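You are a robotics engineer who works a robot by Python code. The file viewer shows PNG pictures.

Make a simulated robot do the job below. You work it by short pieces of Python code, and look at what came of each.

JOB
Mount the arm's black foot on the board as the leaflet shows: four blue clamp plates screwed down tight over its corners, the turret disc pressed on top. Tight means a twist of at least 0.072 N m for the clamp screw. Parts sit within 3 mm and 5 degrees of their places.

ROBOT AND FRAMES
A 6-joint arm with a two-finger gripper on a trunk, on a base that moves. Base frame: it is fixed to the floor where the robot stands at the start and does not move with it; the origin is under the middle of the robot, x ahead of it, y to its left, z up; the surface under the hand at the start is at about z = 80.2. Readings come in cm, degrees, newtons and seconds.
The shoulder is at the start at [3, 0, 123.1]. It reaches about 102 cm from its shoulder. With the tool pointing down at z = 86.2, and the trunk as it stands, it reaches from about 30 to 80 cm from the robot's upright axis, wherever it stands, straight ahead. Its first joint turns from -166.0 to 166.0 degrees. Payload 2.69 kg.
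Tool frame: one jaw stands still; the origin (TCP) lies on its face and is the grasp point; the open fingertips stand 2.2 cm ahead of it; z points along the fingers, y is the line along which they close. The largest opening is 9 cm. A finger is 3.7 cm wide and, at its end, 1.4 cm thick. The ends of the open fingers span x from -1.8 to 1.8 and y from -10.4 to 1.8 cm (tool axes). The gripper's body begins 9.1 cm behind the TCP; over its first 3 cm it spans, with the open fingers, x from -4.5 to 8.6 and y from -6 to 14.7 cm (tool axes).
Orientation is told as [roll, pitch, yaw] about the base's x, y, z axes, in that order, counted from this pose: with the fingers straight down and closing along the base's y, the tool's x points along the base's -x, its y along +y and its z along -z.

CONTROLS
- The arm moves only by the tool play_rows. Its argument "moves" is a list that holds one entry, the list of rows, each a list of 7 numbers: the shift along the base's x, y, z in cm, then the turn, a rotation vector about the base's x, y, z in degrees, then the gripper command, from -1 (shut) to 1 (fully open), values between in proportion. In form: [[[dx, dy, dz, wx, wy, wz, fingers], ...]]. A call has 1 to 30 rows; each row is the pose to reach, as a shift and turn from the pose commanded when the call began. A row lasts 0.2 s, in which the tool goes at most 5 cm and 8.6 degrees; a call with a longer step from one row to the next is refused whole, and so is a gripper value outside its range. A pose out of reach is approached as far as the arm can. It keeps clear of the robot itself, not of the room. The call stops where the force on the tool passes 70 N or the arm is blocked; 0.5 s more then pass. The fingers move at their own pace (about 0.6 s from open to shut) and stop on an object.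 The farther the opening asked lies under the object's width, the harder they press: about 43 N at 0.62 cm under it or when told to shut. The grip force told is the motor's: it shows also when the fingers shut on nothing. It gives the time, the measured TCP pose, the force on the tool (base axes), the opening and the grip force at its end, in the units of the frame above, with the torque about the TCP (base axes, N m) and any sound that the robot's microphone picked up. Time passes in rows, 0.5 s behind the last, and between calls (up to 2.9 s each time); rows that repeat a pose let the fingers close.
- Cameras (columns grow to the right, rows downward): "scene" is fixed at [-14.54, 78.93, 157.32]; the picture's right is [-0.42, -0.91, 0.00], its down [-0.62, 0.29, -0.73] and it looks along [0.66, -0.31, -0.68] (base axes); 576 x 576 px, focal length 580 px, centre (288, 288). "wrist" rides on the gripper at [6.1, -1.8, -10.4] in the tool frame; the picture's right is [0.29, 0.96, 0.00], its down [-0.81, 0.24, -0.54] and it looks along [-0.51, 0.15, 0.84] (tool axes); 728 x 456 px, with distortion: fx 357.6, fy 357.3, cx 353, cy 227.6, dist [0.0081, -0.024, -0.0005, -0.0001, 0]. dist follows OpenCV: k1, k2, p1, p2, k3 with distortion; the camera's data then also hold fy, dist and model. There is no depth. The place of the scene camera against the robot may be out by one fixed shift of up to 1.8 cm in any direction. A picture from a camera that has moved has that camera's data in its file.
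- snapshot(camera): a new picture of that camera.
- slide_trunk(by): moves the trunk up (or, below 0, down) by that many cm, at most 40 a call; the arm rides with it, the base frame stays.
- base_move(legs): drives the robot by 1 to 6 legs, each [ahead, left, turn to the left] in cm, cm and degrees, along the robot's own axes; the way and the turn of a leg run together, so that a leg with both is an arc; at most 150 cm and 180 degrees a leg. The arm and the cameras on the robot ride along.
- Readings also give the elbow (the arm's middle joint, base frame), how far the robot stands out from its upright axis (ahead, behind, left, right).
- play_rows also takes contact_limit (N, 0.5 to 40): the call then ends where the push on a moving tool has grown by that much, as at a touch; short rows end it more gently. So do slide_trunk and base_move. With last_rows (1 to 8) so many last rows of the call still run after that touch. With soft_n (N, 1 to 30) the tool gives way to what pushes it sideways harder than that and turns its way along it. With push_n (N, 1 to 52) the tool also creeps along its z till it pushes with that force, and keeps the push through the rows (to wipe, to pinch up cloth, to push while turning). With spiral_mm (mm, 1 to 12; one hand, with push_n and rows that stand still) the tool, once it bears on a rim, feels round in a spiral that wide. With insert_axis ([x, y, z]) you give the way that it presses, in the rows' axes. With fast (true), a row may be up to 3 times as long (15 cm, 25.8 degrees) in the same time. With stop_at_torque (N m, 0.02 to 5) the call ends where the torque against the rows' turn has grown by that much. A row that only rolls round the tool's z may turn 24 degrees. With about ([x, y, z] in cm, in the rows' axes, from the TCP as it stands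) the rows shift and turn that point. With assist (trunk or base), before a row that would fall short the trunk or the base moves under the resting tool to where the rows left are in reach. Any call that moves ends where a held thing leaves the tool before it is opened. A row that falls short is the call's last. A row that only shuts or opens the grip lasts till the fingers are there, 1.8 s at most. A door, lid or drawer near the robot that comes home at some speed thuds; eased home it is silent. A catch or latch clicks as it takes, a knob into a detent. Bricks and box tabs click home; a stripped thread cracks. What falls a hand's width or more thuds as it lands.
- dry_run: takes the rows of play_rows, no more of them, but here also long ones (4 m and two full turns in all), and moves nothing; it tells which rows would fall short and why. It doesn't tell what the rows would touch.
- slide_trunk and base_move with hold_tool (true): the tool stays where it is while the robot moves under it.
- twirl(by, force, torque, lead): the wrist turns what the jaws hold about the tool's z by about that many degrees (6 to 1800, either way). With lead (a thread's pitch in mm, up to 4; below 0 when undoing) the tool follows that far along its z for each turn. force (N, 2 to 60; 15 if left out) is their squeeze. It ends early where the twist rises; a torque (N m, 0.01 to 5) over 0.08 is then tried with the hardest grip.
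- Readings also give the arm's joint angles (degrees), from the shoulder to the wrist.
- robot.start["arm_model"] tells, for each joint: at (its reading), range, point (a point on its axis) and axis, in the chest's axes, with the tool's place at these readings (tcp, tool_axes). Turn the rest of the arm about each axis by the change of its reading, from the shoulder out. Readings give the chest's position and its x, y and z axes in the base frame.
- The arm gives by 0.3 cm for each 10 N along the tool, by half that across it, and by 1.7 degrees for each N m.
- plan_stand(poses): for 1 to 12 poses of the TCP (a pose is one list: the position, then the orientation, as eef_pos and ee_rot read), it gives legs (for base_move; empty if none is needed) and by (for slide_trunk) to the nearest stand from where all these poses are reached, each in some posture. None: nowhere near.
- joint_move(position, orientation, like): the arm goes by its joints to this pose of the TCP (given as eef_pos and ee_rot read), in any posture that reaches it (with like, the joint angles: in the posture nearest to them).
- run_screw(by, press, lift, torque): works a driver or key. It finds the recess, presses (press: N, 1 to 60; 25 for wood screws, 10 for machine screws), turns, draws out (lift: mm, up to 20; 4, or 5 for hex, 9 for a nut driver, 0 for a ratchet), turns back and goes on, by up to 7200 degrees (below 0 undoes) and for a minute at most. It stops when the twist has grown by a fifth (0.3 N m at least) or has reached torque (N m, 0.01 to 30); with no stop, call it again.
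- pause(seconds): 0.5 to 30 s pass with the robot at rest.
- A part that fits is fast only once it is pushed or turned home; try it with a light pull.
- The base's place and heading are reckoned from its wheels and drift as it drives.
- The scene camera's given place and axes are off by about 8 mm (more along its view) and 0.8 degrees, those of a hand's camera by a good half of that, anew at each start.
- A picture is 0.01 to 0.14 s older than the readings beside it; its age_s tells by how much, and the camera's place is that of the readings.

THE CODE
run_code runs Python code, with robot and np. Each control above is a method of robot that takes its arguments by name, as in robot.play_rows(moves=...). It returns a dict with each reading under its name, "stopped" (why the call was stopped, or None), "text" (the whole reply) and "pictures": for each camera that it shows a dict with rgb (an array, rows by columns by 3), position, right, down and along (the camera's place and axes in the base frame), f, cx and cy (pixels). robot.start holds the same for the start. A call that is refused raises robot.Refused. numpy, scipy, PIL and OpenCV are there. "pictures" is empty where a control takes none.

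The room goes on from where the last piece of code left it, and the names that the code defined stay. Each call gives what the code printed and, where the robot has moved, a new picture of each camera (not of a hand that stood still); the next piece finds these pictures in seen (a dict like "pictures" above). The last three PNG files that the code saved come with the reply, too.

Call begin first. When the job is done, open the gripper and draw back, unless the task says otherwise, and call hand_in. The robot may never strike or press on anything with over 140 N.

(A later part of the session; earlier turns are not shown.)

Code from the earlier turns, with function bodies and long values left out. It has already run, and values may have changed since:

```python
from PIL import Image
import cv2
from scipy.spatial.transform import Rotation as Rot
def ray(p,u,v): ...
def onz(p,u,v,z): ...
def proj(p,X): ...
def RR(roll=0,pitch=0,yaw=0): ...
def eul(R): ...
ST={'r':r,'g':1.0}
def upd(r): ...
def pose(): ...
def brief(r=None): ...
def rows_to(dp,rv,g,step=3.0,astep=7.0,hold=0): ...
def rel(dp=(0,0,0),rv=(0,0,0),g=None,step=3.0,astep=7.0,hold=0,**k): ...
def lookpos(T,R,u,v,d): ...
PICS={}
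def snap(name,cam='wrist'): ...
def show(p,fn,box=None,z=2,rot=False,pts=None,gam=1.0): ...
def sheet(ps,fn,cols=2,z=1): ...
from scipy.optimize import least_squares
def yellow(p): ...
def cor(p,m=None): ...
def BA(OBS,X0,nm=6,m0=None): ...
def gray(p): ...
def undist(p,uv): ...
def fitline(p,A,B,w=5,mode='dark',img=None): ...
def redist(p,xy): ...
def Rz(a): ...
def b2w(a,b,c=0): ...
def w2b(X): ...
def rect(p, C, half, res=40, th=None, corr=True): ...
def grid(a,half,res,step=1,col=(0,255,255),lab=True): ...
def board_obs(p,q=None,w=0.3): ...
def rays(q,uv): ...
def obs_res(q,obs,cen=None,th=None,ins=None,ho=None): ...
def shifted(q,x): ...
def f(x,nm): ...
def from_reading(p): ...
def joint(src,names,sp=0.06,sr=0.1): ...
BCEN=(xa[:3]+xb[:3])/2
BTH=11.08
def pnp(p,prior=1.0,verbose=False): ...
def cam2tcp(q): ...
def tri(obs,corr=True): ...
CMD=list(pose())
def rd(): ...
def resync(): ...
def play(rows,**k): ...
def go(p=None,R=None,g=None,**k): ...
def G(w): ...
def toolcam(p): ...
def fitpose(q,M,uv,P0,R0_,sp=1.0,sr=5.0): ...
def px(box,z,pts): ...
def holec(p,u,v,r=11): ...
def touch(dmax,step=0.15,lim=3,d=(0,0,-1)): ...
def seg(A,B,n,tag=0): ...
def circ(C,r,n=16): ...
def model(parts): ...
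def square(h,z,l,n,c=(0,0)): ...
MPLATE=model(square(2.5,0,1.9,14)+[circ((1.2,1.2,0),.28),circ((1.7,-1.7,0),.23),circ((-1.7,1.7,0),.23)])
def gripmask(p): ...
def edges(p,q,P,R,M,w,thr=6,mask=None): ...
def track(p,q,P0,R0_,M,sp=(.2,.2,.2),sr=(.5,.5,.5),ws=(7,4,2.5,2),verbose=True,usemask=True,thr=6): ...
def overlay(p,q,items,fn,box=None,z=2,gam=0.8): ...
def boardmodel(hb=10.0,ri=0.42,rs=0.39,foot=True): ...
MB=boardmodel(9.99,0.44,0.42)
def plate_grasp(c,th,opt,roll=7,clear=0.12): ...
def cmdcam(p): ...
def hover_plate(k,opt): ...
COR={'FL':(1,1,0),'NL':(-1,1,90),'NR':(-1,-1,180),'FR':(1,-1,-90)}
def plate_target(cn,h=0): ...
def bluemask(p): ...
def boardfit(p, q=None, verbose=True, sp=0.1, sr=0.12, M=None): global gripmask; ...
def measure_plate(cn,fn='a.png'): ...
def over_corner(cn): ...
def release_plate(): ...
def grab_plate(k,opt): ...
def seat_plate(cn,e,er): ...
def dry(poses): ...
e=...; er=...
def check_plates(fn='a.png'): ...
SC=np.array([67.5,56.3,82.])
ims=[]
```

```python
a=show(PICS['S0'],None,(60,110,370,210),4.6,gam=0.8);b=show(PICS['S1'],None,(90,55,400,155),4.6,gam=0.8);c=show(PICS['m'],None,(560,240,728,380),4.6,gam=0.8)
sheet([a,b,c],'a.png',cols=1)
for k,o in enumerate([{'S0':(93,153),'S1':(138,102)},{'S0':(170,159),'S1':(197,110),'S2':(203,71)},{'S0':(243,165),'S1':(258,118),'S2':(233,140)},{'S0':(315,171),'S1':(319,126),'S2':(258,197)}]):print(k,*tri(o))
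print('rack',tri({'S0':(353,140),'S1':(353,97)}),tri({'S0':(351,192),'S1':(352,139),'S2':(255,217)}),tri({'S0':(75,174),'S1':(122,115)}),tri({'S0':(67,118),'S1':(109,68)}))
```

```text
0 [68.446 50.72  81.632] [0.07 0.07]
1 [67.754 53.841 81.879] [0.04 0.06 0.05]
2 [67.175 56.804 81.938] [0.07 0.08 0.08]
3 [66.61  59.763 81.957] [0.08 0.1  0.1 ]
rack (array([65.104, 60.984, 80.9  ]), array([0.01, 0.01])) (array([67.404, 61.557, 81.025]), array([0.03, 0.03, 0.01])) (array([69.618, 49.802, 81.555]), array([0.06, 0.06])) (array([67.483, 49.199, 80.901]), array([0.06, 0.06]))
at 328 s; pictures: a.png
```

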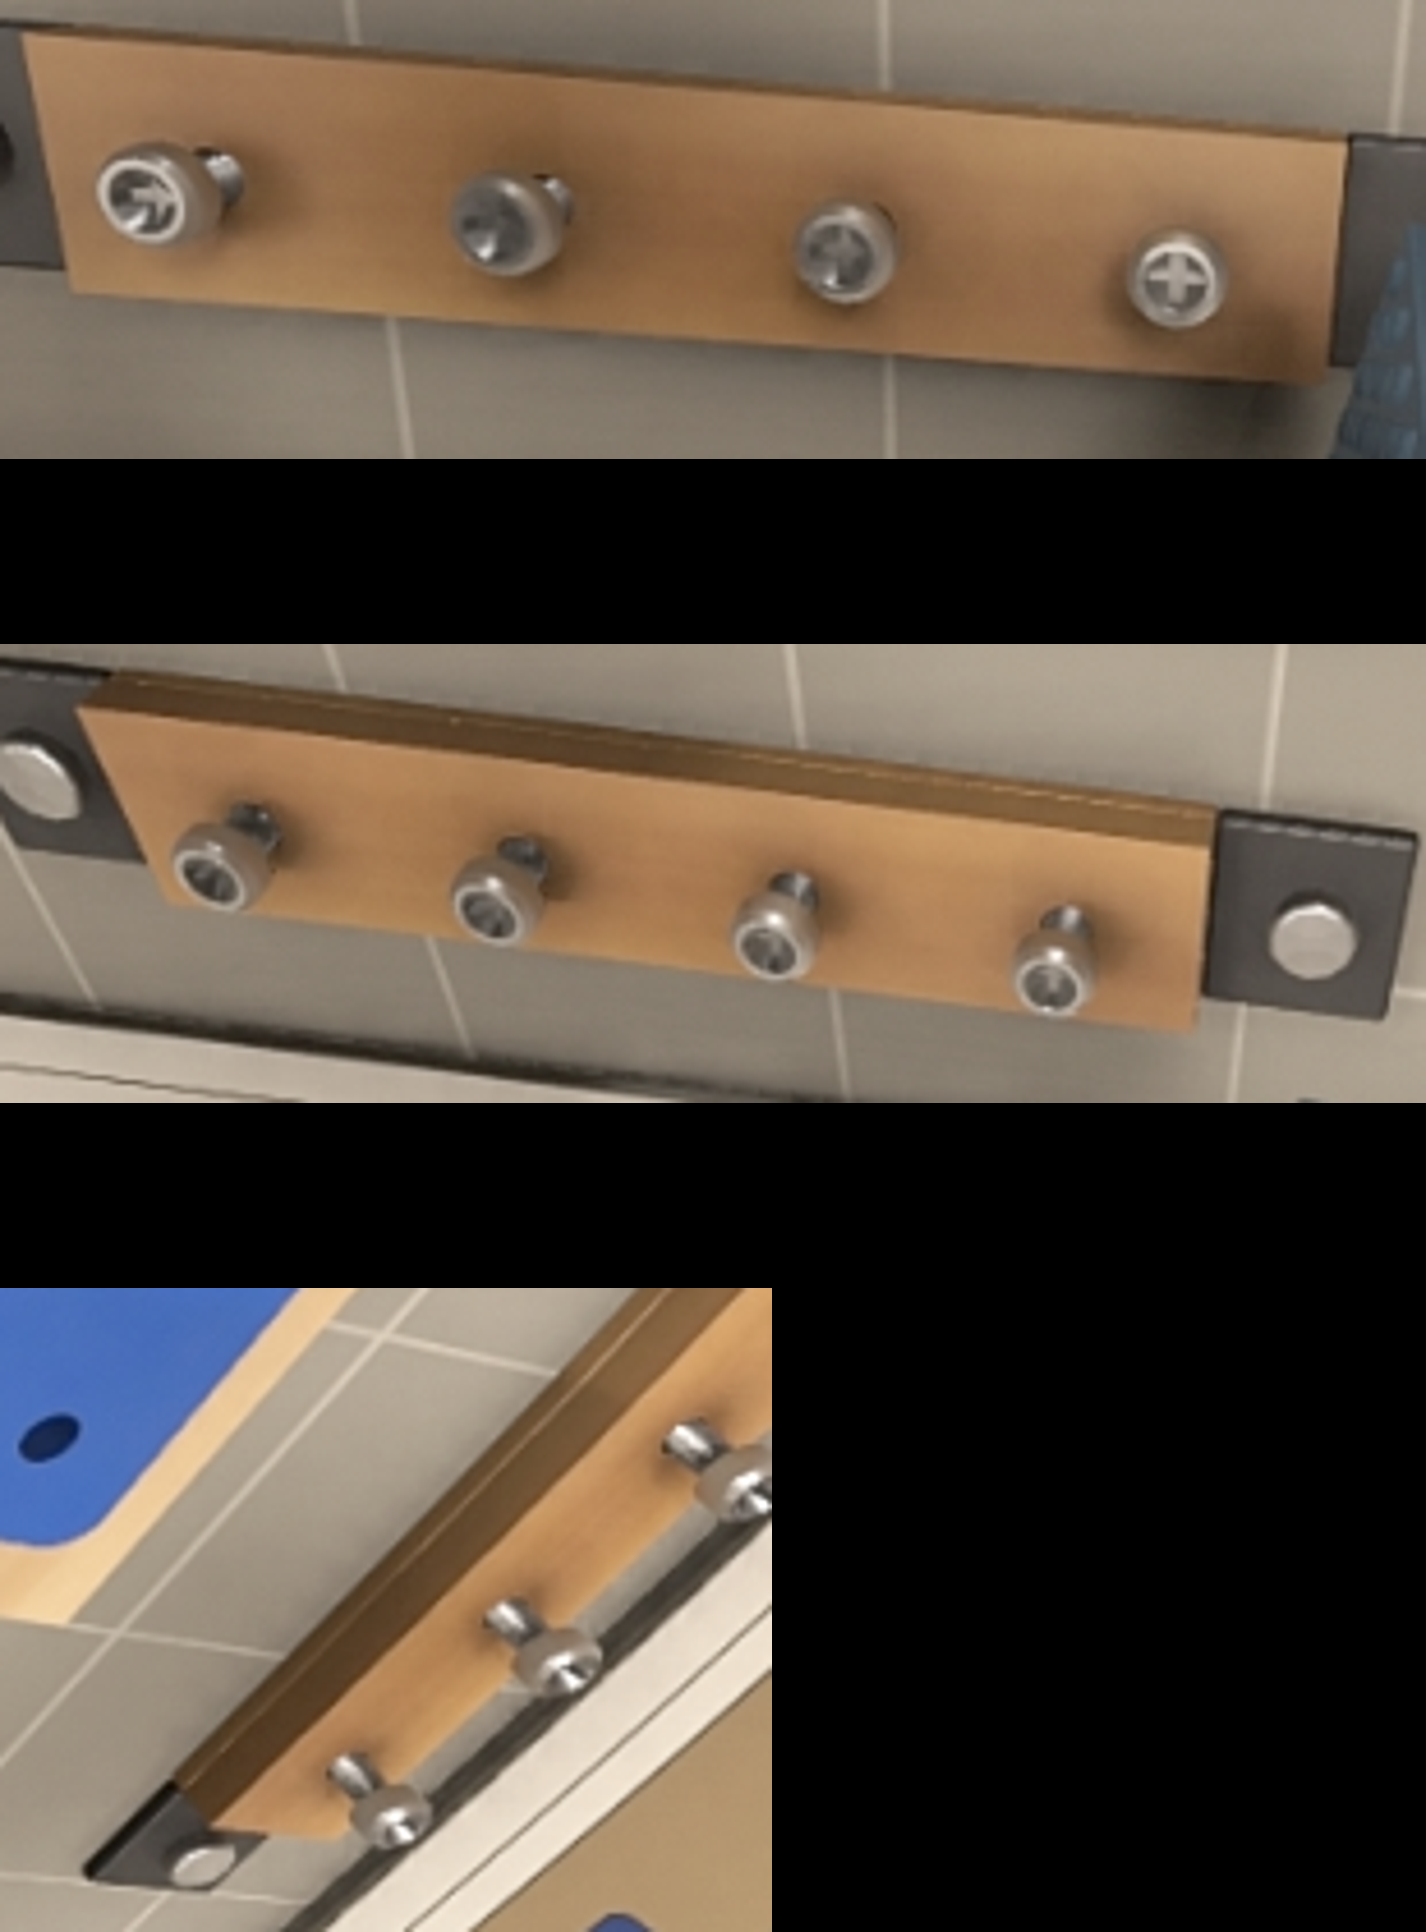

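```python
DC=np.array([49,45.7,81.7])
p0=CMD[0].copy();p0[2]=94;go(p0)
ims=[]
for i,(R,u,v,d) in enumerate([(RR(0,20,11),230,215,25),(RR(0,25,90),330,90,24),(RR(0,-15,100),200,150,25),(RR(0,5,-70),230,110,25)]):
    P=lookpos(DC,R,u,v,d);P[2]=max(P[2],91);print(P)
    if i==3:go([48,50,95],RR(0,0,10))
    go(P,R,hold=1);brief()
    ims.append(snap('D%d'%i))
sheet(ims,'b.png')
```

```text
[44.081 50.937 93.729]
t 331.0 pos [44.01, 51.12, 93.76] rot [0.0, 19.7, 11.0] F [-0.5, 0.4, -1.3] T [-0.01, 0.01, -0.02] w 8.95 gf 0.1 stop None []
[47.224 52.283 93.069]
t 333.7 pos [47.3, 52.21, 93.07] rot [0.3, 25.2, 90.1] F [1.2, 0.9, 0.3] T [0.0, 0.04, 0.04] w 8.95 gf 0.1 stop None []
[41.669 37.218 91.457]
t 336.2 pos [41.78, 37.34, 91.35] rot [-0.1, -15.1, 100.1] F [0.6, -0.3, 0.5] T [-0.03, -0.02, -0.02] w 8.95 gf 0.0 stop None []
[55.839 48.86  94.446]
t 342.3 pos [55.74, 48.85, 94.36] rot [-0.2, 5.0, -70.3] F [-0.1, 0.4, 0.6] T [0.0, -0.01, -0.05] w 8.95 gf 0.1 stop None []
at 342 s; pictures: scene, wrist, b.png
```

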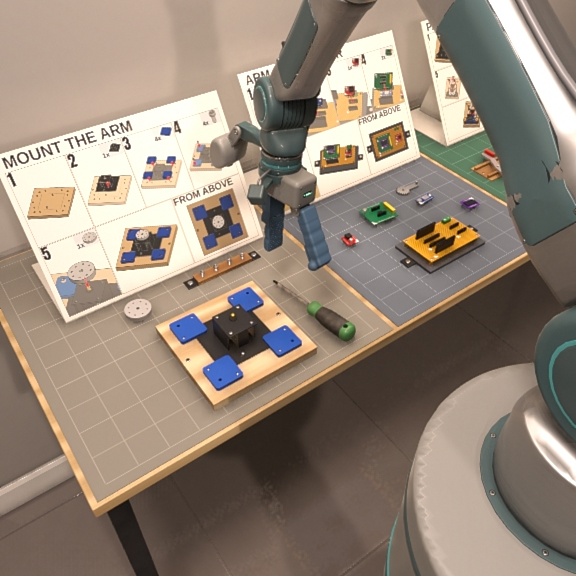

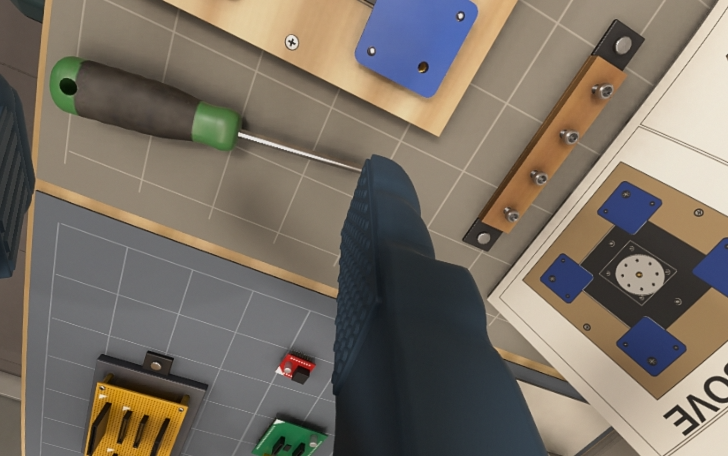

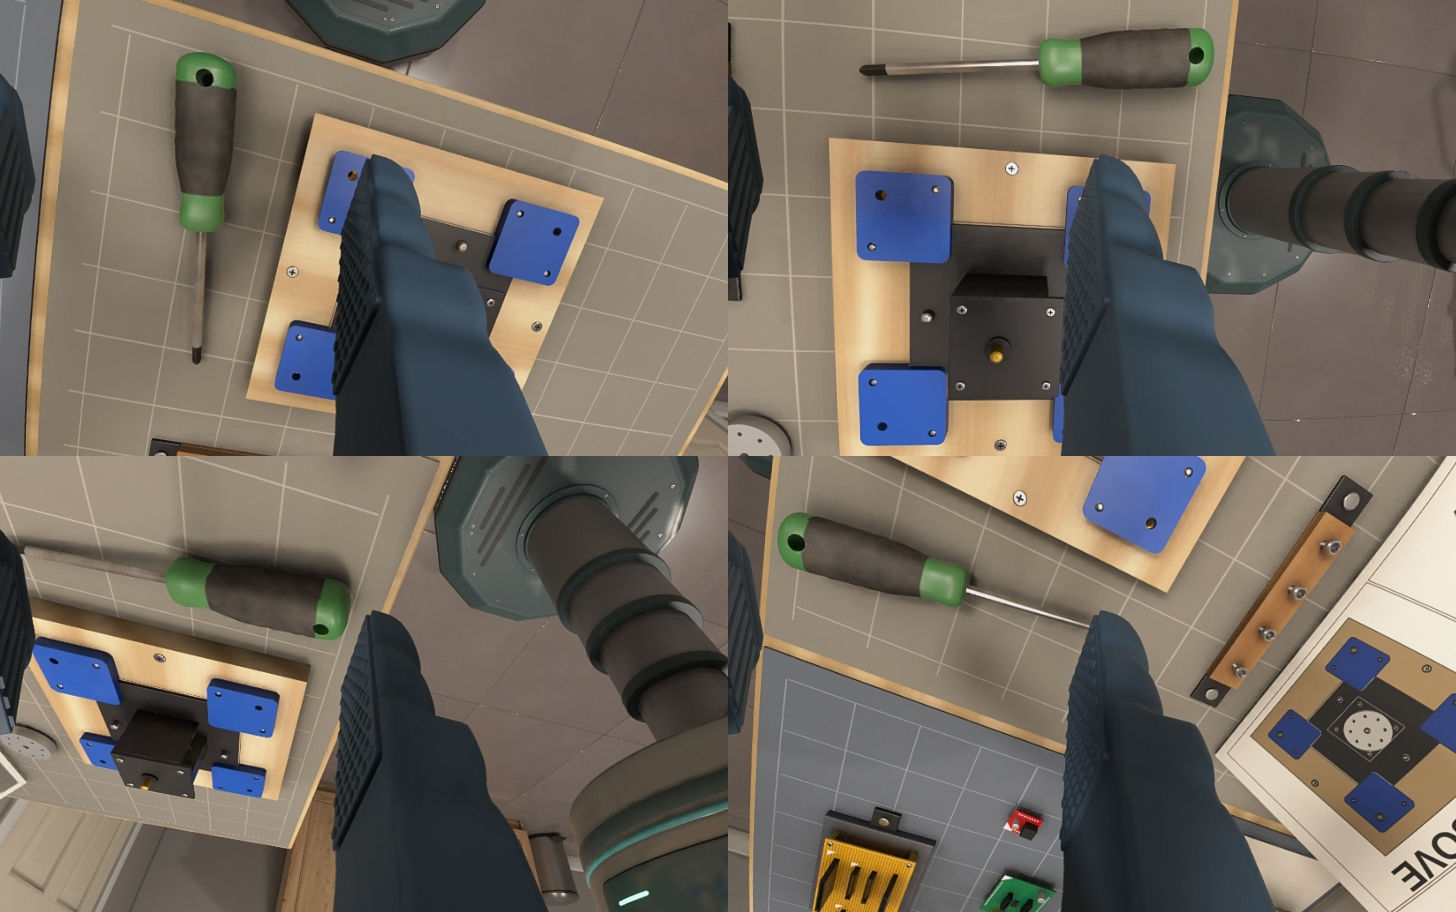

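```python
tip,e=tri({'D0':(196.5,364),'D1':(131,70),'F3':(75,331),'B5':(295,353),'B6':(292,247)});print('tip',tip,e)
col,e=tri({'D0':(202,231),'D1':(312,65.5),'D2':(168,123),'D3':(238,135),'B5':(170,348),'F3':(186,335)});print('collar',col,e)
but,e=tri({'D0':(206,56),'D1':(485,57),'D2':(347,158),'D3':(52,83),'B5':(33,341),'F3':(312,339)});print('butt',but,e)
d=tip-but;DTH=np.degrees(np.arctan2(d[1],d[0]));print(DTH,np.linalg.norm(d),np.degrees(np.arcsin(d[2]/np.linalg.norm(d))))
print('edge',[w2b(onz(cor(PICS['D1']),u,v,80.2)) for u,v in[(511,0),(499,110),(486,240)]],w2b(but),w2b(tip))
def rectp(q,O,U,V,u0,u1,v0,v1,res=60):
    us=np.arange(u0,u1,1/res)+.5/res;vs=np.arange(v1,v0,-1/res)-.5/res
    A,B=np.meshgrid(us,vs);X=O+A.reshape(-1,1)*U+B.reshape(-1,1)*V
    uv=proj(q,X).reshape(len(vs),len(us),2).astype(np.float32)
    a=cv2.remap(q['rgb'],uv[...,0],uv[...,1],cv2.INTER_CUBIC);im=Image.fromarray((255*(a/255.)**.75).astype(np.uint8))
    from PIL import ImageDraw
    d=ImageDraw.Draw(im)
    for u in np.arange(np.ceil(u0),u1,1):
        d.text(((u-u0)*res,1),'%g'%u,fill=(0,255,255))
        for v in np.arange(np.ceil(v0*2)/2,v1,.5):
            x=(u-u0)*res-.5;y=(v1-v)*res-.5;L=4 if v==0 else 1;d.line([x-L,y,x+L,y],fill=(255,0,0));d.line([x,y-1,x,y+1],fill=(255,0,0))
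    return im
U=d/np.linalg.norm(d);ims=[]
for n in['D0','D1','D2','D3','F4']:
    q=cor(PICS[n]);V=np.cross(U,but+5*U-q['position']);V/=np.linalg.norm(V)
    if V[2]<0:V=-V
    print(n,V);ims.append(rectp(q,but,U,V,-1.5,22,-2.3,2.3))
sheet(ims,'a.png',cols=1)
```

```text
tip [60.088 47.834 80.772] [0.05 0.12 0.1  0.1  0.05]
collar [50.444 44.68  81.473] [0.14 0.28 0.2  0.28 0.28 0.37]
butt [40.649 41.466 82.136] [0.27 0.19 0.27 0.35 0.49 0.26]
18.138924155819605 20.500085117951315 -3.8165863464060843
edge [array([-13.7  , -20.664,  -1.761]), array([-13.743, -13.783,  -1.761]), array([-13.935,  -4.965,  -1.761])] [-11.383 -16.491   0.175] [  8.917 -13.978  -1.189]
D0 [ 0.316 -0.904  0.287]
D1 [ 0.316 -0.905  0.285]
D2 [-0.212  0.775  0.595]
D3 [ 0.316 -0.904  0.289]
F4 [-0.138  0.591  0.795]
at 342 s; pictures: a.png
```

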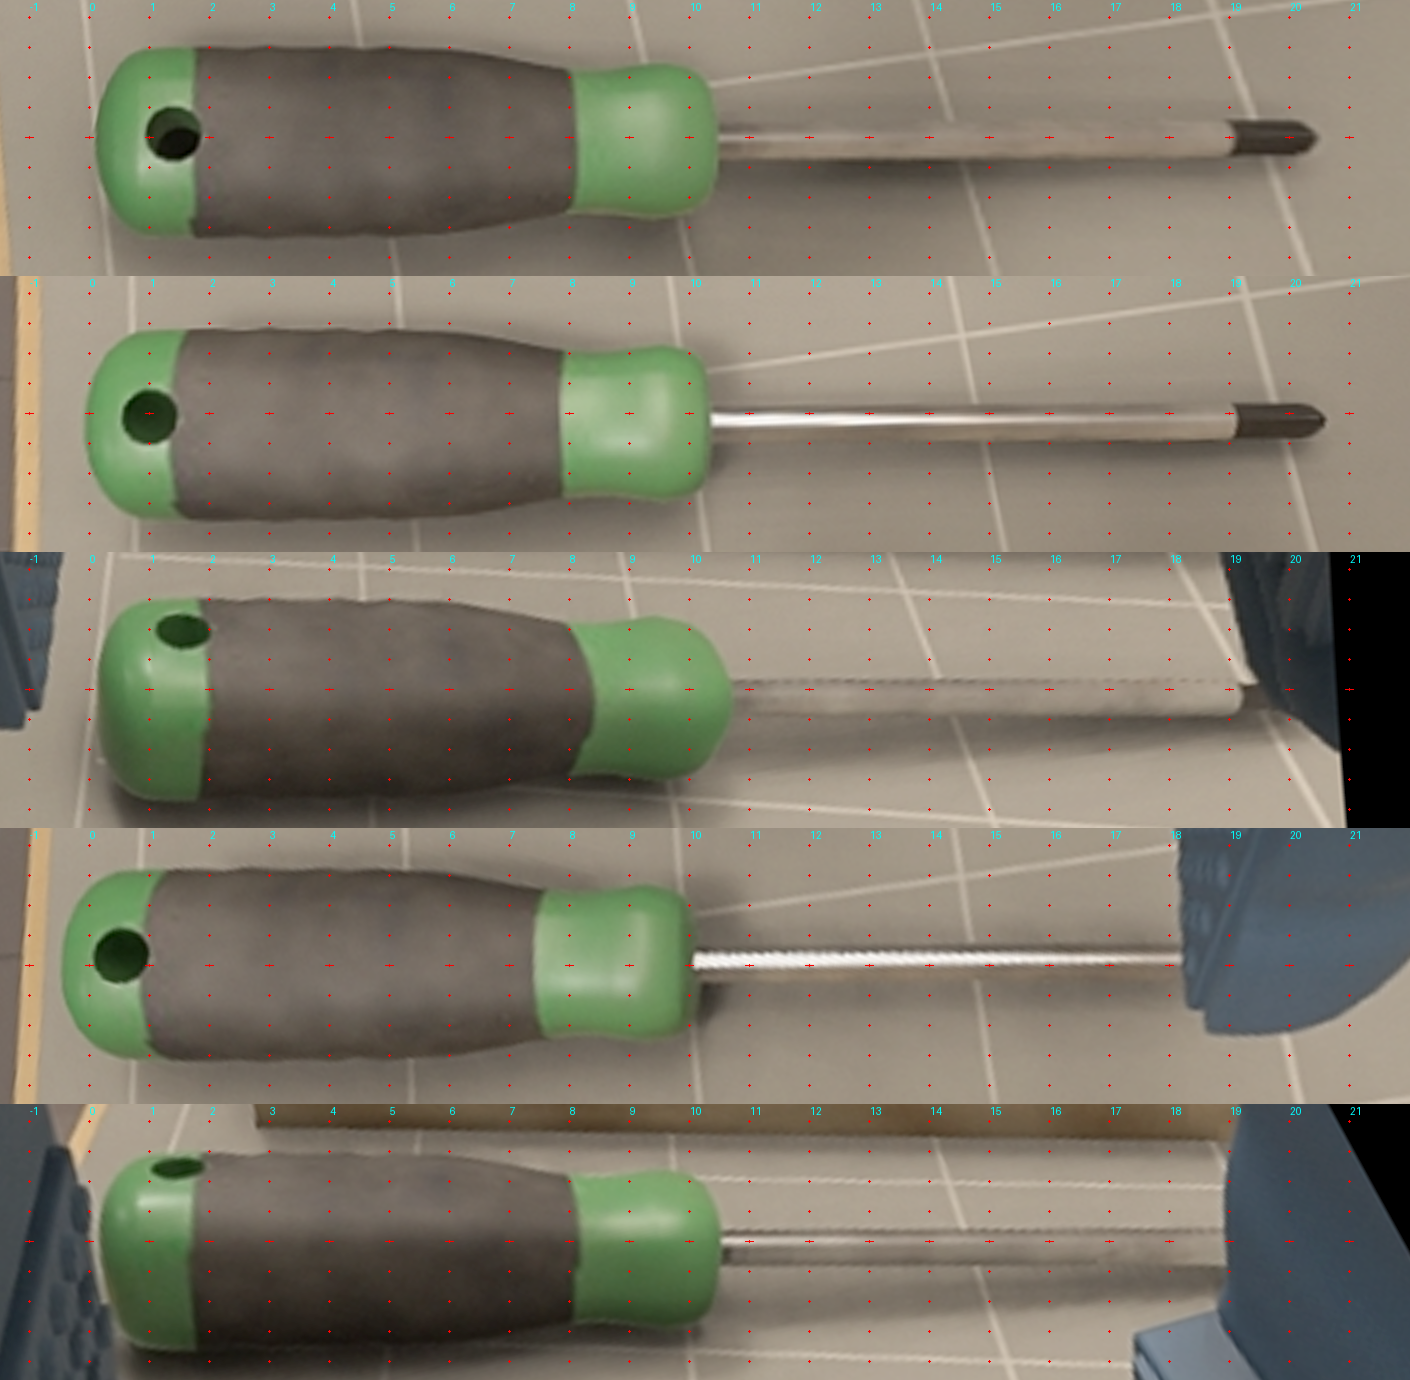

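```python
def bcam(p):
    # camera corrected so that the board sits at its nominal pose
    q=cor(p);Pb,Rb=boardfit(p,q,verbose=False,sp=.12,sr=.15);D=Rz(BTH)@Rb.T
    q=dict(q);q['position']=BCEN+D@(q['position']-Pb)
    for k in('right','down','along'):q[k]=D@q[k]
    return q
def silmodel(q,O,U,prof):
    X=[];Tn=[];g=[]
    for gi,(s0,s1,r,n) in enumerate(prof):
        for s_ in np.linspace(s0,s1,n):
            C=O+s_*U;v=C-q['position'];v-=U*(v@U);dd=np.linalg.norm(v);v/=dd;nn=np.cross(U,v);k=r/dd
            for sg in(1,-1):X.append(C+r*(sg*nn*np.sqrt(1-k*k)-k*v));Tn.append(U);g.append(gi)
    return np.array(X),np.array(Tn),np.array(g)
I3=np.eye(3);Z3=np.zeros(3)
def fit_axis(views,O,U,rh=1.6,rs=0.3,ws=(6,4,2.5),usemask=True,prior=(1,0.1),hs=(2,5.3),ss_=(11,18.5)):
    A=np.cross(U,[0.01,0.02,1]) if abs(U[2])<.9 else np.cross(U,[0,1,0]);A/=np.linalg.norm(A);B=np.cross(U,A)
    def par(x):
        u=U+x[2]*A+x[3]*B;return O+x[0]*A+x[1]*B,u/np.linalg.norm(u),[(*hs,rh+x[4],12),(*ss_,rs+x[5],20)]
    x=np.zeros(6);ms=[gripmask(p) if usemask else None for p,q in views]
    for w in ws:
        E=[edges(p,q,Z3,I3,silmodel(q,*par(x)),w,4,m) for (p,q),m in zip(views,ms)]
        def f(x):
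            e=np.concatenate([((proj(q,silmodel(q,*par(x))[0][idx])-pts)*n).sum(1) for (p,q),(idx,pts,n) in zip(views,E) if len(idx)])/0.7
            e=np.sign(e)*np.sqrt(np.log1p((e/(w/2))**2))*(w/2)
            return np.concatenate([e,x[:2]/prior[0],x[2:4]/prior[1],x[4:]/0.03])
        S=least_squares(f,x);x=S.x
    print('axis n',len(S.fun)-6,'med %.2f'%(np.median(abs(S.fun[:-6]))*.7),x,'sig',np.sqrt(np.diag(np.linalg.inv(S.jac.T@S.jac))))
    return par(x)[:2]
views=[(PICS[n],bcam(PICS[n])) for n in['D0','D1','D2','D3','F4','F3','B5']]
DO,DU=fit_axis(views,but-[0,0,0.15],U);print(DO,DU,DO+20.5*DU,np.degrees(np.arctan2(DU[1],DU[0])),np.degrees(np.arcsin(DU[2])))
ims=[]
for p,q in views[:5]:
    V=np.cross(DU,DO+5*DU-q['position']);V/=np.linalg.norm(V)
    if V[2]<0:V=-V
    ims.append(rectp(q,DO,DU,V,-1.5,22,-2.0,2.0,50))
sheet(ims,'a.png',cols=1)
```

```text
axis n 428 med 0.40 [-0.045  0.057 -0.005 -0.012  0.016 -0.082] sig [0.006 0.011 0.001 0.001 0.004 0.004]
[40.632 41.506 81.929] [ 0.947  0.316 -0.055] [60.052 47.976 80.81 ] 18.427268116547303 -3.128040949763512
at 342 s; pictures: a.png
```

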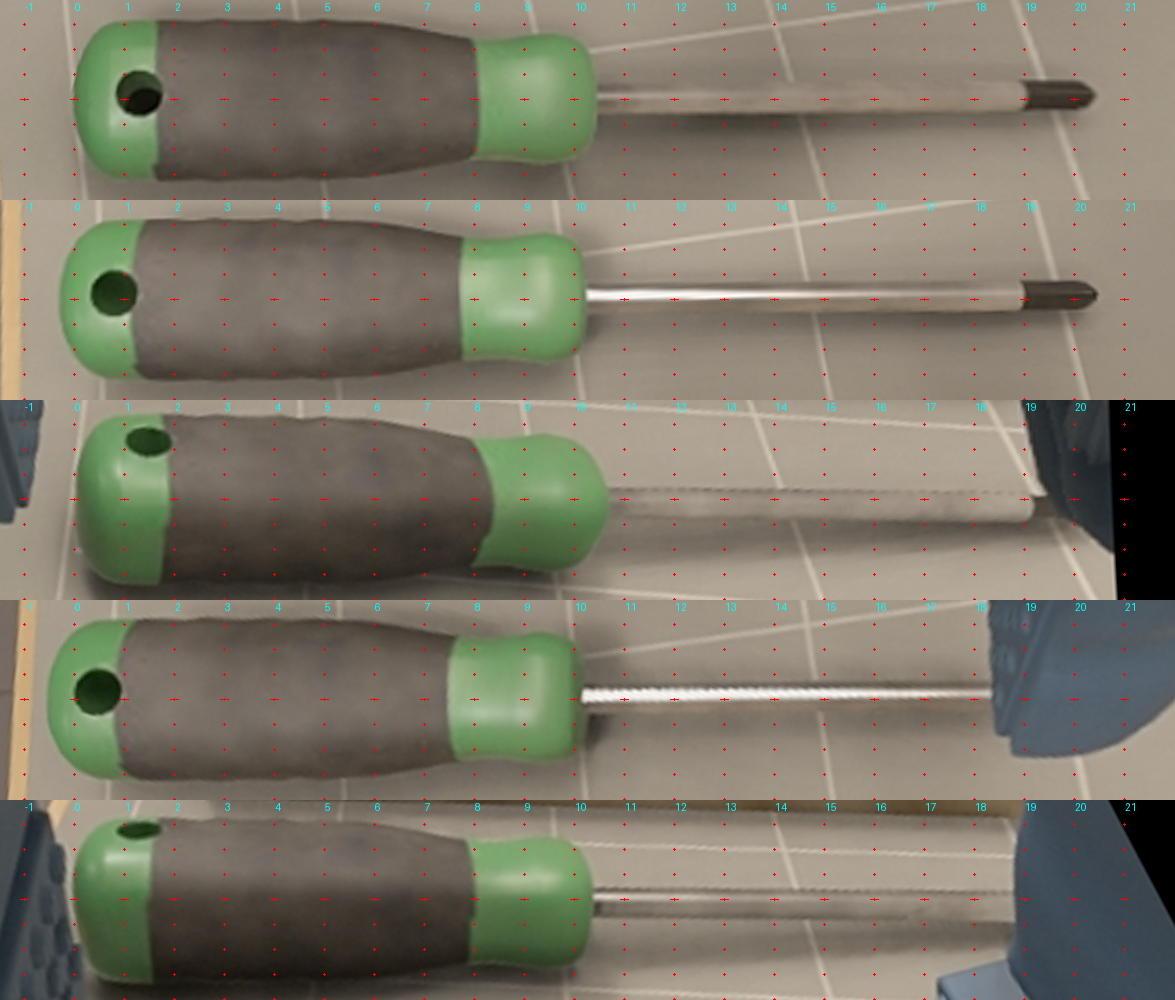

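```python
DB0=w2b([40.63,41.51,81.92]);DB1=w2b([60.08,47.88,80.72]);print(DB0,DB1)
BCEN0=BCEN.copy();BTH0=BTH
go([55,58,98],RR(0,0,11))
r=upd(robot.base_move(legs=[[-20,0,0]]));resync();print(r['text'])
def relocate(views,dist=27):
    global BCEN,BTH
    out=[]
    for R,u,v in views:
        go(lookpos(BCEN,R,u,v,dist),R,hold=1);p=snap('loc');q=cmdcam(p)
        m=gripmask(p)
        Pb,Rb=track(p,q,BCEN,Rz(BTH),MB,sp=(.6,.6,.15),sr=(.15,.15,1),ws=(14,8,4,2.5,2))
        out.append([*Pb,np.degrees(np.arctan2(Rb[1,0],Rb[0,0]))]);print(out[-1])
        overlay(p,q,[(Pb,Rb,MB)],'a.png')
    o=np.mean(out,0);BCEN=o[:3];BTH=o[3];print(BCEN,BTH)
relocate([(RR(0,5,11),200,170),(RR(0,-5,40),200,150),(RR(0,0,-20),200,170)])
```

```text
[-11.393 -16.444  -0.041] [  8.918 -13.931  -1.241]
time_s: 347.7
eef_pos: [35.51, 53.98, 98.0]
ee_rot: [0.1, 0.2, 10.9]
wrist_force: [-0.4, 0.1, -0.7]
ft_torque: [0.02, -0.02, 0.02]
grip_width: 8.95
grip_force: 0.0
joint angles: [-3.2, 46.0, 0.0, 94.6, 0.1, 39.5, 3.0]
elbow: [8.88, 47.58, 148.58]
trunk travel left (down, up): [-30.0, 24.0]
robot x, y, heading: [-24.56, 39.1, 10.8]
stands out: [67.2, 27.0, 27.0, 27.0]
chest position: [-24.29, 39.13, 123.09]
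chest axes: [[0.9822, 0.188, -0.0034], [-0.188, 0.9822, -0.0002], [0.0033, 0.0008, 1.0]]
track n 178 med 0.09 d [-0.141 -0.028 -0.102  0.037 -0.025 -0.031] sig [0.005 0.005 0.01  0.063 0.058 0.031]
[np.float64(48.51824122132794), np.float64(59.78239196852203), np.float64(81.85887435847084), np.float64(11.049209708778548)]
track n 139 med 0.07 d [-0.169 -0.051 -0.002  0.012 -0.041 -0.017] sig [0.007 0.009 0.01  0.087 0.061 0.058]
[np.float64(48.494489199203066), np.float64(59.754973985549825), np.float64(81.9583342569133), np.float64(11.062718170842533)]
track n 133 med 0.10 d [-0.153 -0.101 -0.122 -0.005 -0.081  0.12 ] sig [0.008 0.007 0.015 0.069 0.076 0.046]
[np.float64(48.520119913381166), np.float64(59.708389904979896), np.float64(81.83833628116412), np.float64(11.199995911091785)]
[48.511 59.749 81.885] 11.103974596904289
at 354 s; pictures: scene, wrist, a.png
```

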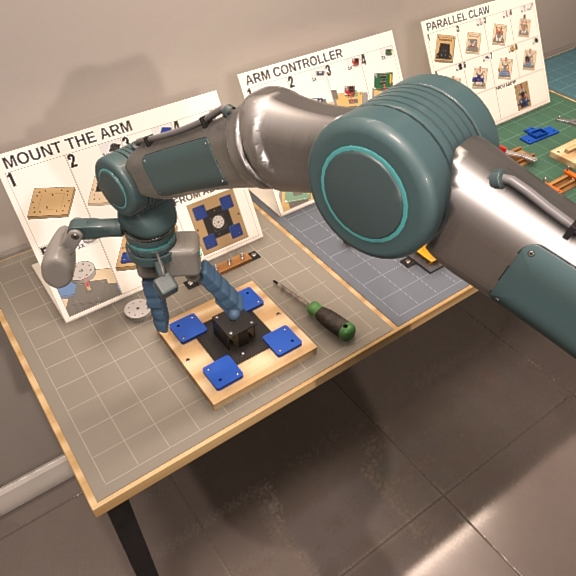

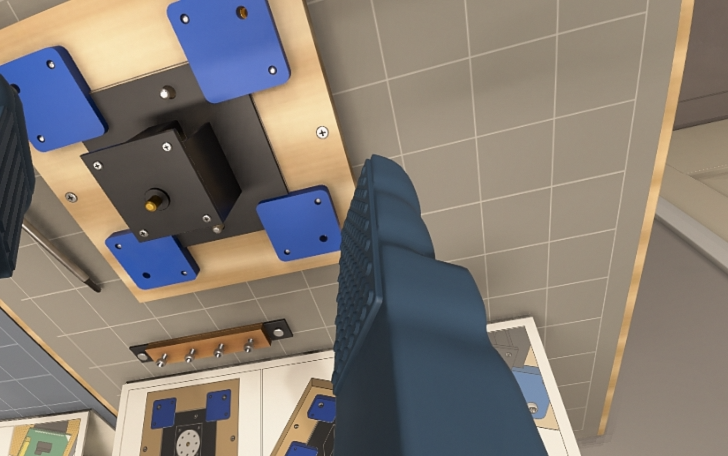

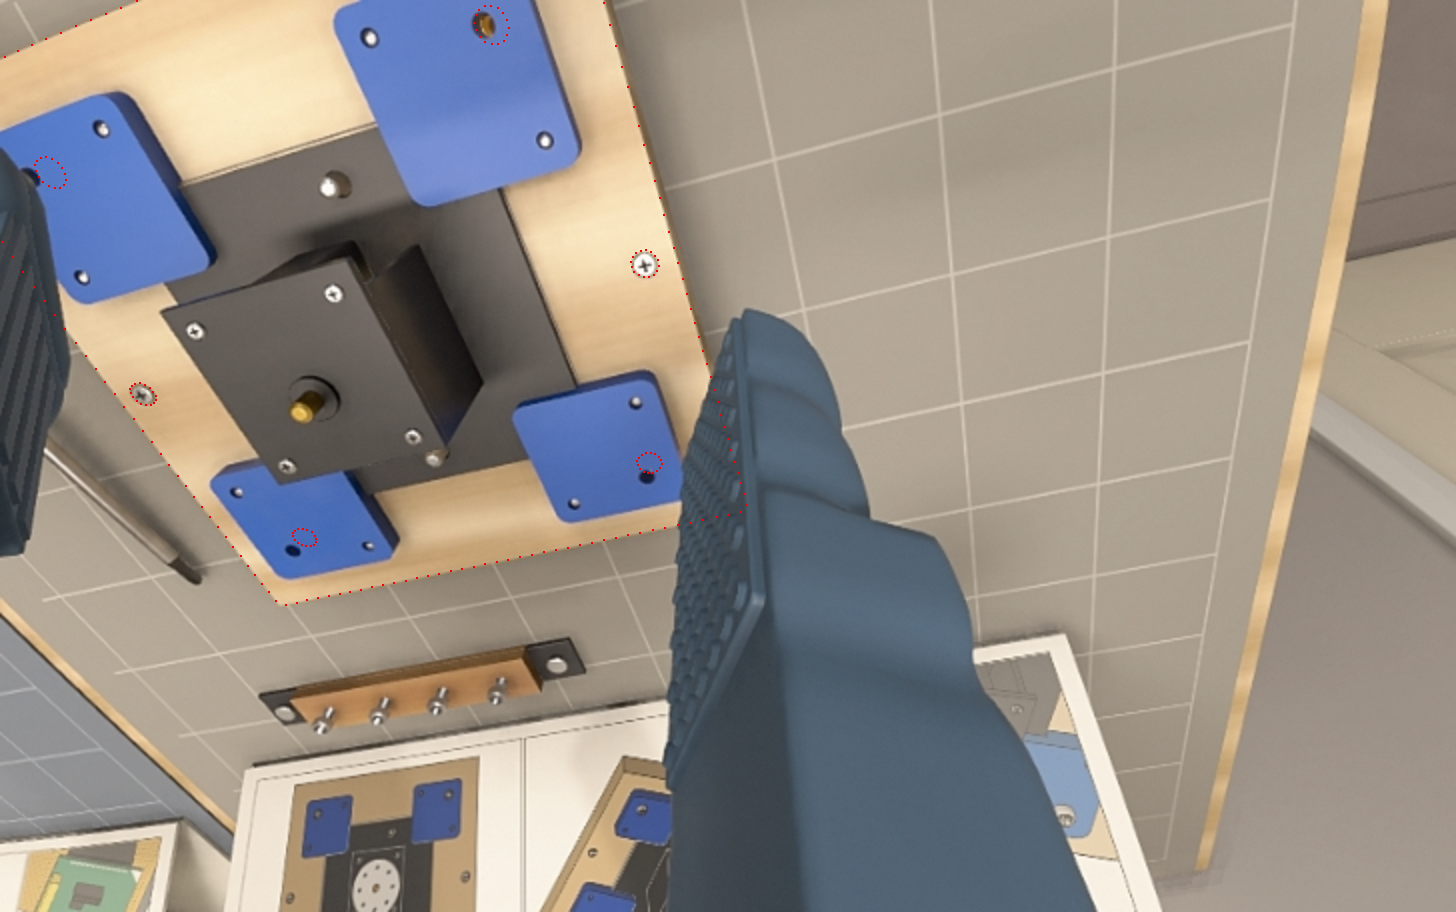

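```python
def driver_grasp():
    O=b2w(*DB0);T_=b2w(*DB1);U=(T_-O)/np.linalg.norm(T_-O)
    R=RR(0,-(90+np.degrees(np.arcsin(U[2]))),np.degrees(np.arctan2(U[1],U[0])))
    P=O+3.1*U+R[:,1]*1.85;P[2]=82.3
    return P,R,U
Pd,Rd,Ud=driver_grasp();print(Pd,eul(Rd),Rd[:,2],Ud)
dry([(np.array([42,45,100.]),RR(0,-30,18)),(Pd-7*Ud+[0,0,14],Rd),(Pd-7*Ud+[0,0,0.3],Rd),(Pd,Rd)])
go([42,45,100.],RR(0,-30,18),g=G(4.6))
go(Pd-7*Ud+[0,0,14],Rd,astep=5);print(ST['r']['text'])
```

```text
[42.862 44.14  82.3  ] [  0.    -86.644  18.158] [ 0.949  0.311 -0.059] [ 0.949  0.311 -0.059]
would fall short: row 2, 3, 4 (row 2: joint 6 at its end (1 is at the shoulder); short by 4.3 cm and 33.0 degrees; another posture of the arm reaches the last pose; with assist the robot looks for a place from which the rows are in reach)
resync [3.708 1.657 2.01 ]
time_s: 359.0
eef_pos: [39.93, 43.62, 98.72]
ee_rot: [1.3, -53.3, 16.9]
wrist_force: [0.1, -0.1, 0.2]
ft_torque: [0.01, 0.01, 0.03]
grip_width: 4.58
grip_force: 0.1
joint angles: [13.5, 45.1, 0.0, 122.9, 154.3, 42.5, -172.6]
elbow: [9.75, 37.86, 149.2]
out of reach, approached as far as the arm can: row 6 (row 6: joint 6 at its end (1 is at the shoulder); short by 0.7 cm and 5.0 degrees)
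joints allow a turn about the tool's z of: [340.0, 0.0]
trunk travel left (down, up): [-30.0, 24.0]
robot x, y, heading: [-24.54, 39.1, 10.8]
stands out: [67.5, 27.0, 27.0, 27.0]
chest position: [-24.23, 39.07, 123.04]
chest axes: [[0.9822, 0.188, -0.0032], [-0.188, 0.9822, 0.0006], [0.0033, 0.0, 1.0]]
at 359 s; pictures: scene, wrist
```

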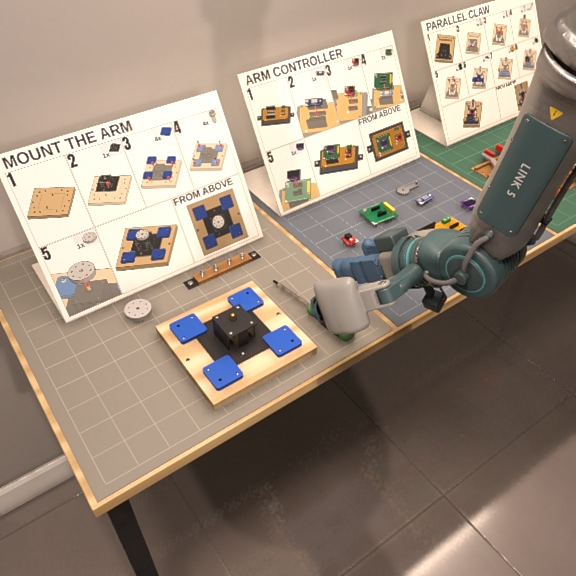

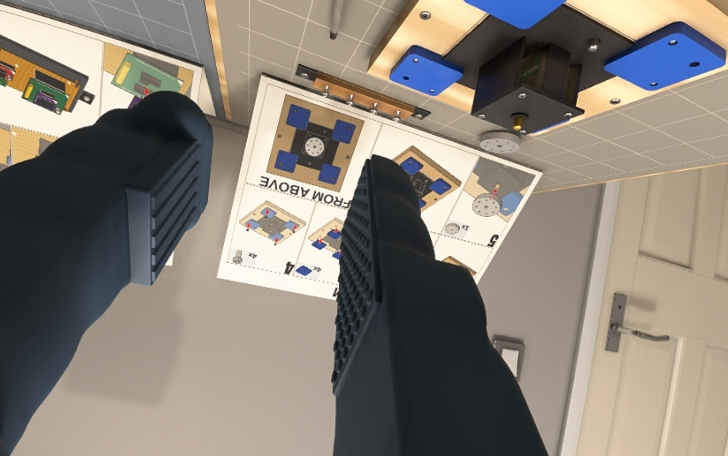

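```python
resync();rel([-2,0,9]);brief()
Ph=Pd-7*Ud+[0,0,22]
try:
    r=upd(robot.joint_move(position=[float(x) for x in Ph],orientation=[float(x) for x in eul(Rd)],like=[14,35,0,125,-22,-70,5]));resync();print(r['text'])
    dry([(Pd-7*Ud+[0,0,14],Rd),(Pd-7*Ud+[0,0,0.3],Rd),(Pd,Rd)])
except robot.Refused as ex: print(ex)
```

```text
t 360.3 pos [37.8, 43.7, 107.57] rot [1.4, -53.2, 16.9] F [1.2, -0.4, 0.3] T [-0.03, 0.01, 0.01] w 4.58 gf 0.1 stop None []
time_s: 364.8
eef_pos: [36.22, 42.05, 104.68]
ee_rot: [3.9, -86.4, 14.3]
wrist_force: [0.3, 0.0, 0.2]
ft_torque: [0.01, -0.01, -0.01]
grip_width: 4.58
grip_force: 0.1
joint angles: [19.0, 53.6, 0.0, 131.7, -26.3, -91.5, -2.2]
elbow: [13.21, 34.56, 144.23]
trunk travel left (down, up): [-30.0, 24.0]
robot x, y, heading: [-24.54, 39.1, 10.8]
stands out: [63.0, 27.0, 27.0, 27.0]
chest position: [-24.29, 39.09, 123.07]
chest axes: [[0.9822, 0.188, -0.0031], [-0.188, 0.9822, 0.0008], [0.0032, -0.0002, 1.0]]
every row is in reach
at 365 s; pictures: scene, wrist
```

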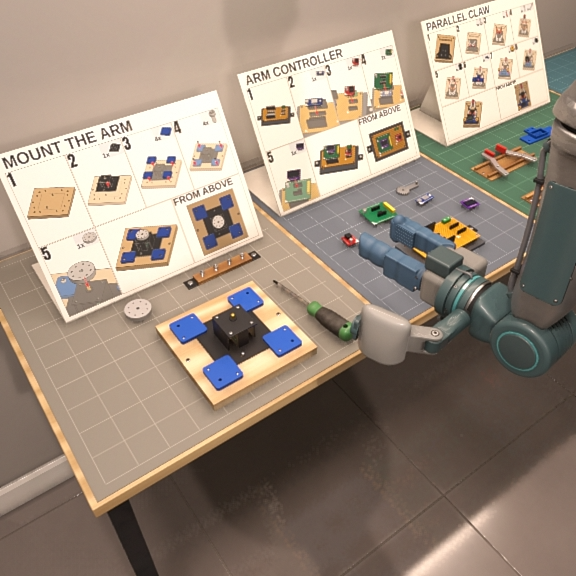

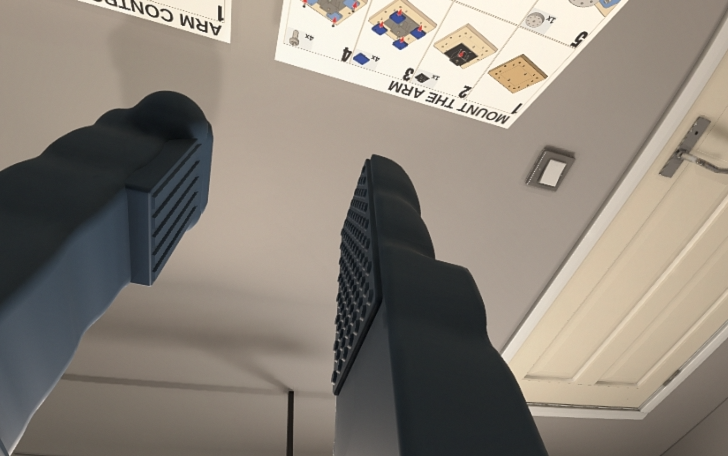

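```python
go(Pd-7*Ud+[0,0,6],Rd,step=2.5,g=G(4.8))
go(Pd-7*Ud+[0,0,0.2],Rd,step=0.6,contact_limit=4,hold=1);brief()
p=snap('DG0');q=cmdcam(p);O=b2w(*DB0)
pts=[O+s_*Ud+Rd[:,1]*y+Rd[:,0]*x for s_ in(1.2,3,5) for x,y in[(0,1.6),(0,-1.6),(-1.6,0)]]+[O]
show(p,'a.png',(150,60,480,320),3.5,pts=proj(q,pts),gam=0.6)
ps=snap('sc','scene');show(ps,'b.png',(270,260,470,430),5)
```

```text
t 369.4 pos [36.23, 41.91, 83.0] rot [1.4, -86.6, 16.7] F [-0.8, -0.9, 0.0] T [-0.03, -0.04, -0.02] w 4.81 gf 0.1 stop None []
at 369 s; pictures: scene, wrist, a.png, b.png
```

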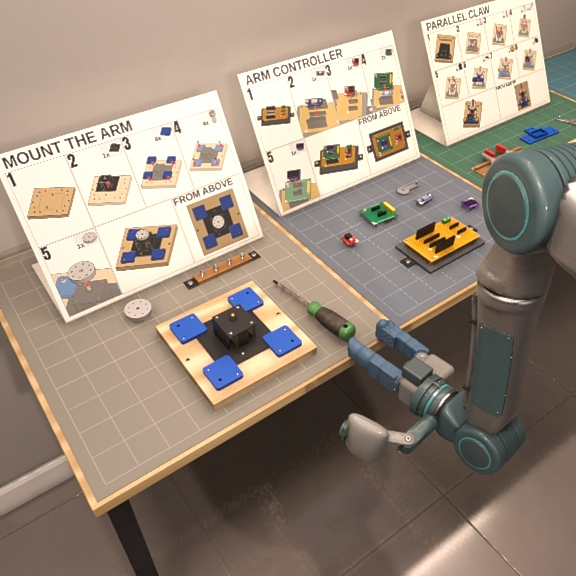

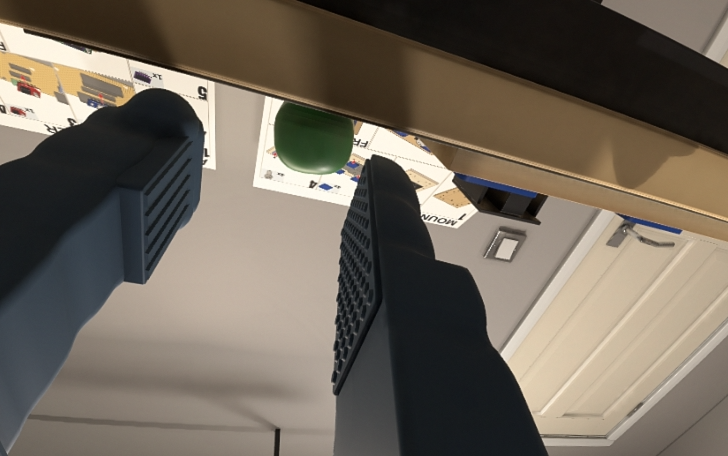

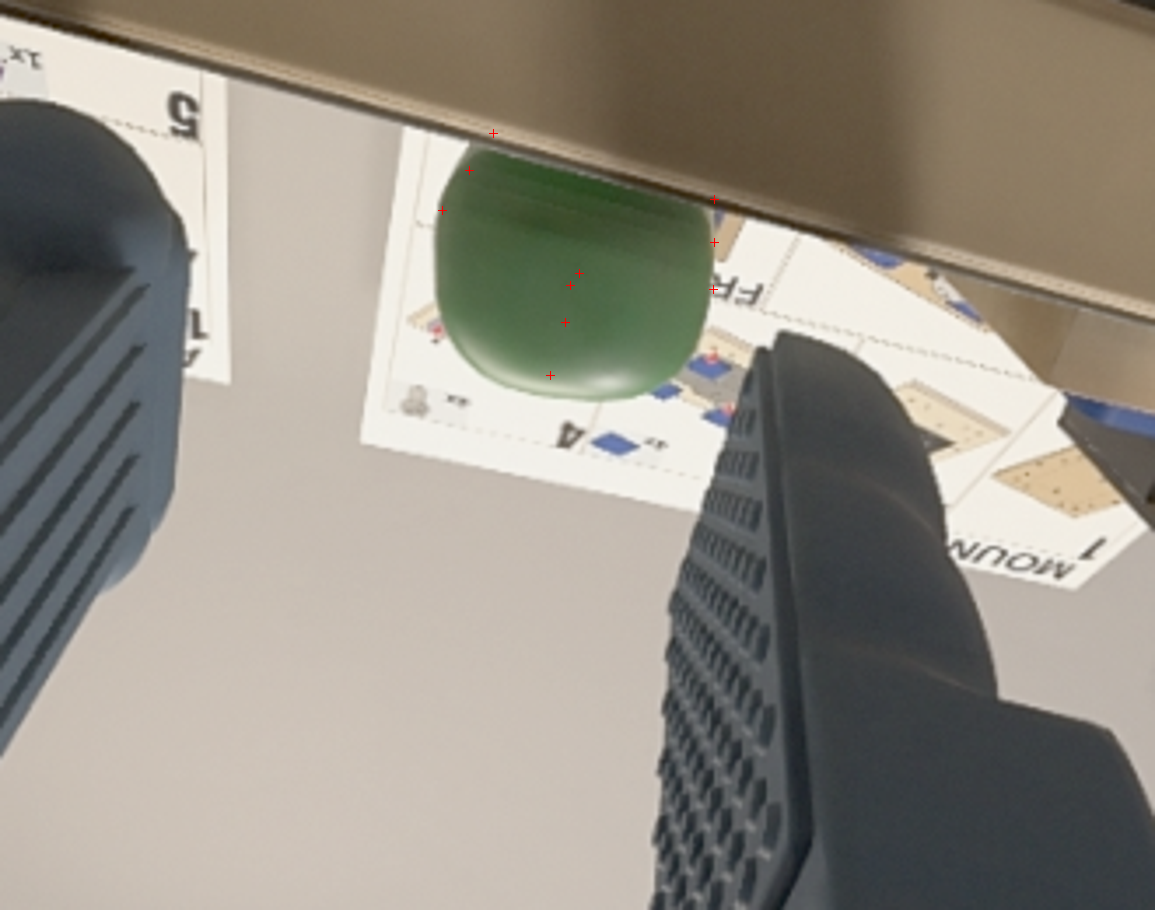

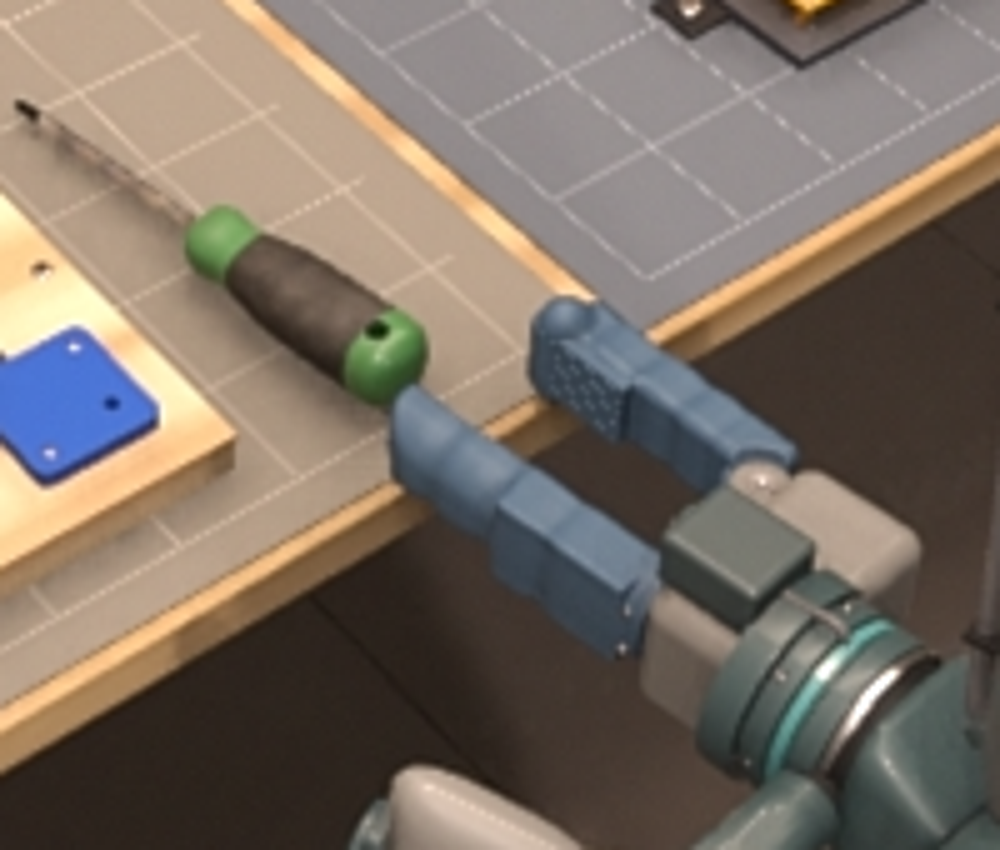

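```python
r=go(Pd+[0,0,0.2],Rd,step=0.5,contact_limit=3,hold=1);brief()
if not r['stopped']:
    r=rel([0,0,-0.8],step=0.1,contact_limit=2.5);brief()
ps=snap('sc','scene');show(ps,'b.png',(270,260,470,430),5)
```

```text
t 372.8 pos [42.91, 44.11, 82.47] rot [1.3, -86.6, 16.8] F [0.1, 0.2, 1.1] T [0.01, -0.01, -0.03] w 4.81 gf 0.1 stop None []
STOP stopped in row 7: the force on the tool changed by as much as was asked; the commanded pose now lies on the row's line, as far along as the tool got
t 374.6 pos [42.96, 44.1, 82.13] rot [0.6, -86.8, 17.5] F [-0.5, -0.2, 0.0] T [-0.01, -0.01, 0.02] w 4.81 gf 0.1 stop stopped in row 7: the force on the tool changed by as much as was asked; the commanded pose now lies on the row's line, as far along as the tool got []
at 375 s; pictures: scene, wrist, b.png
```

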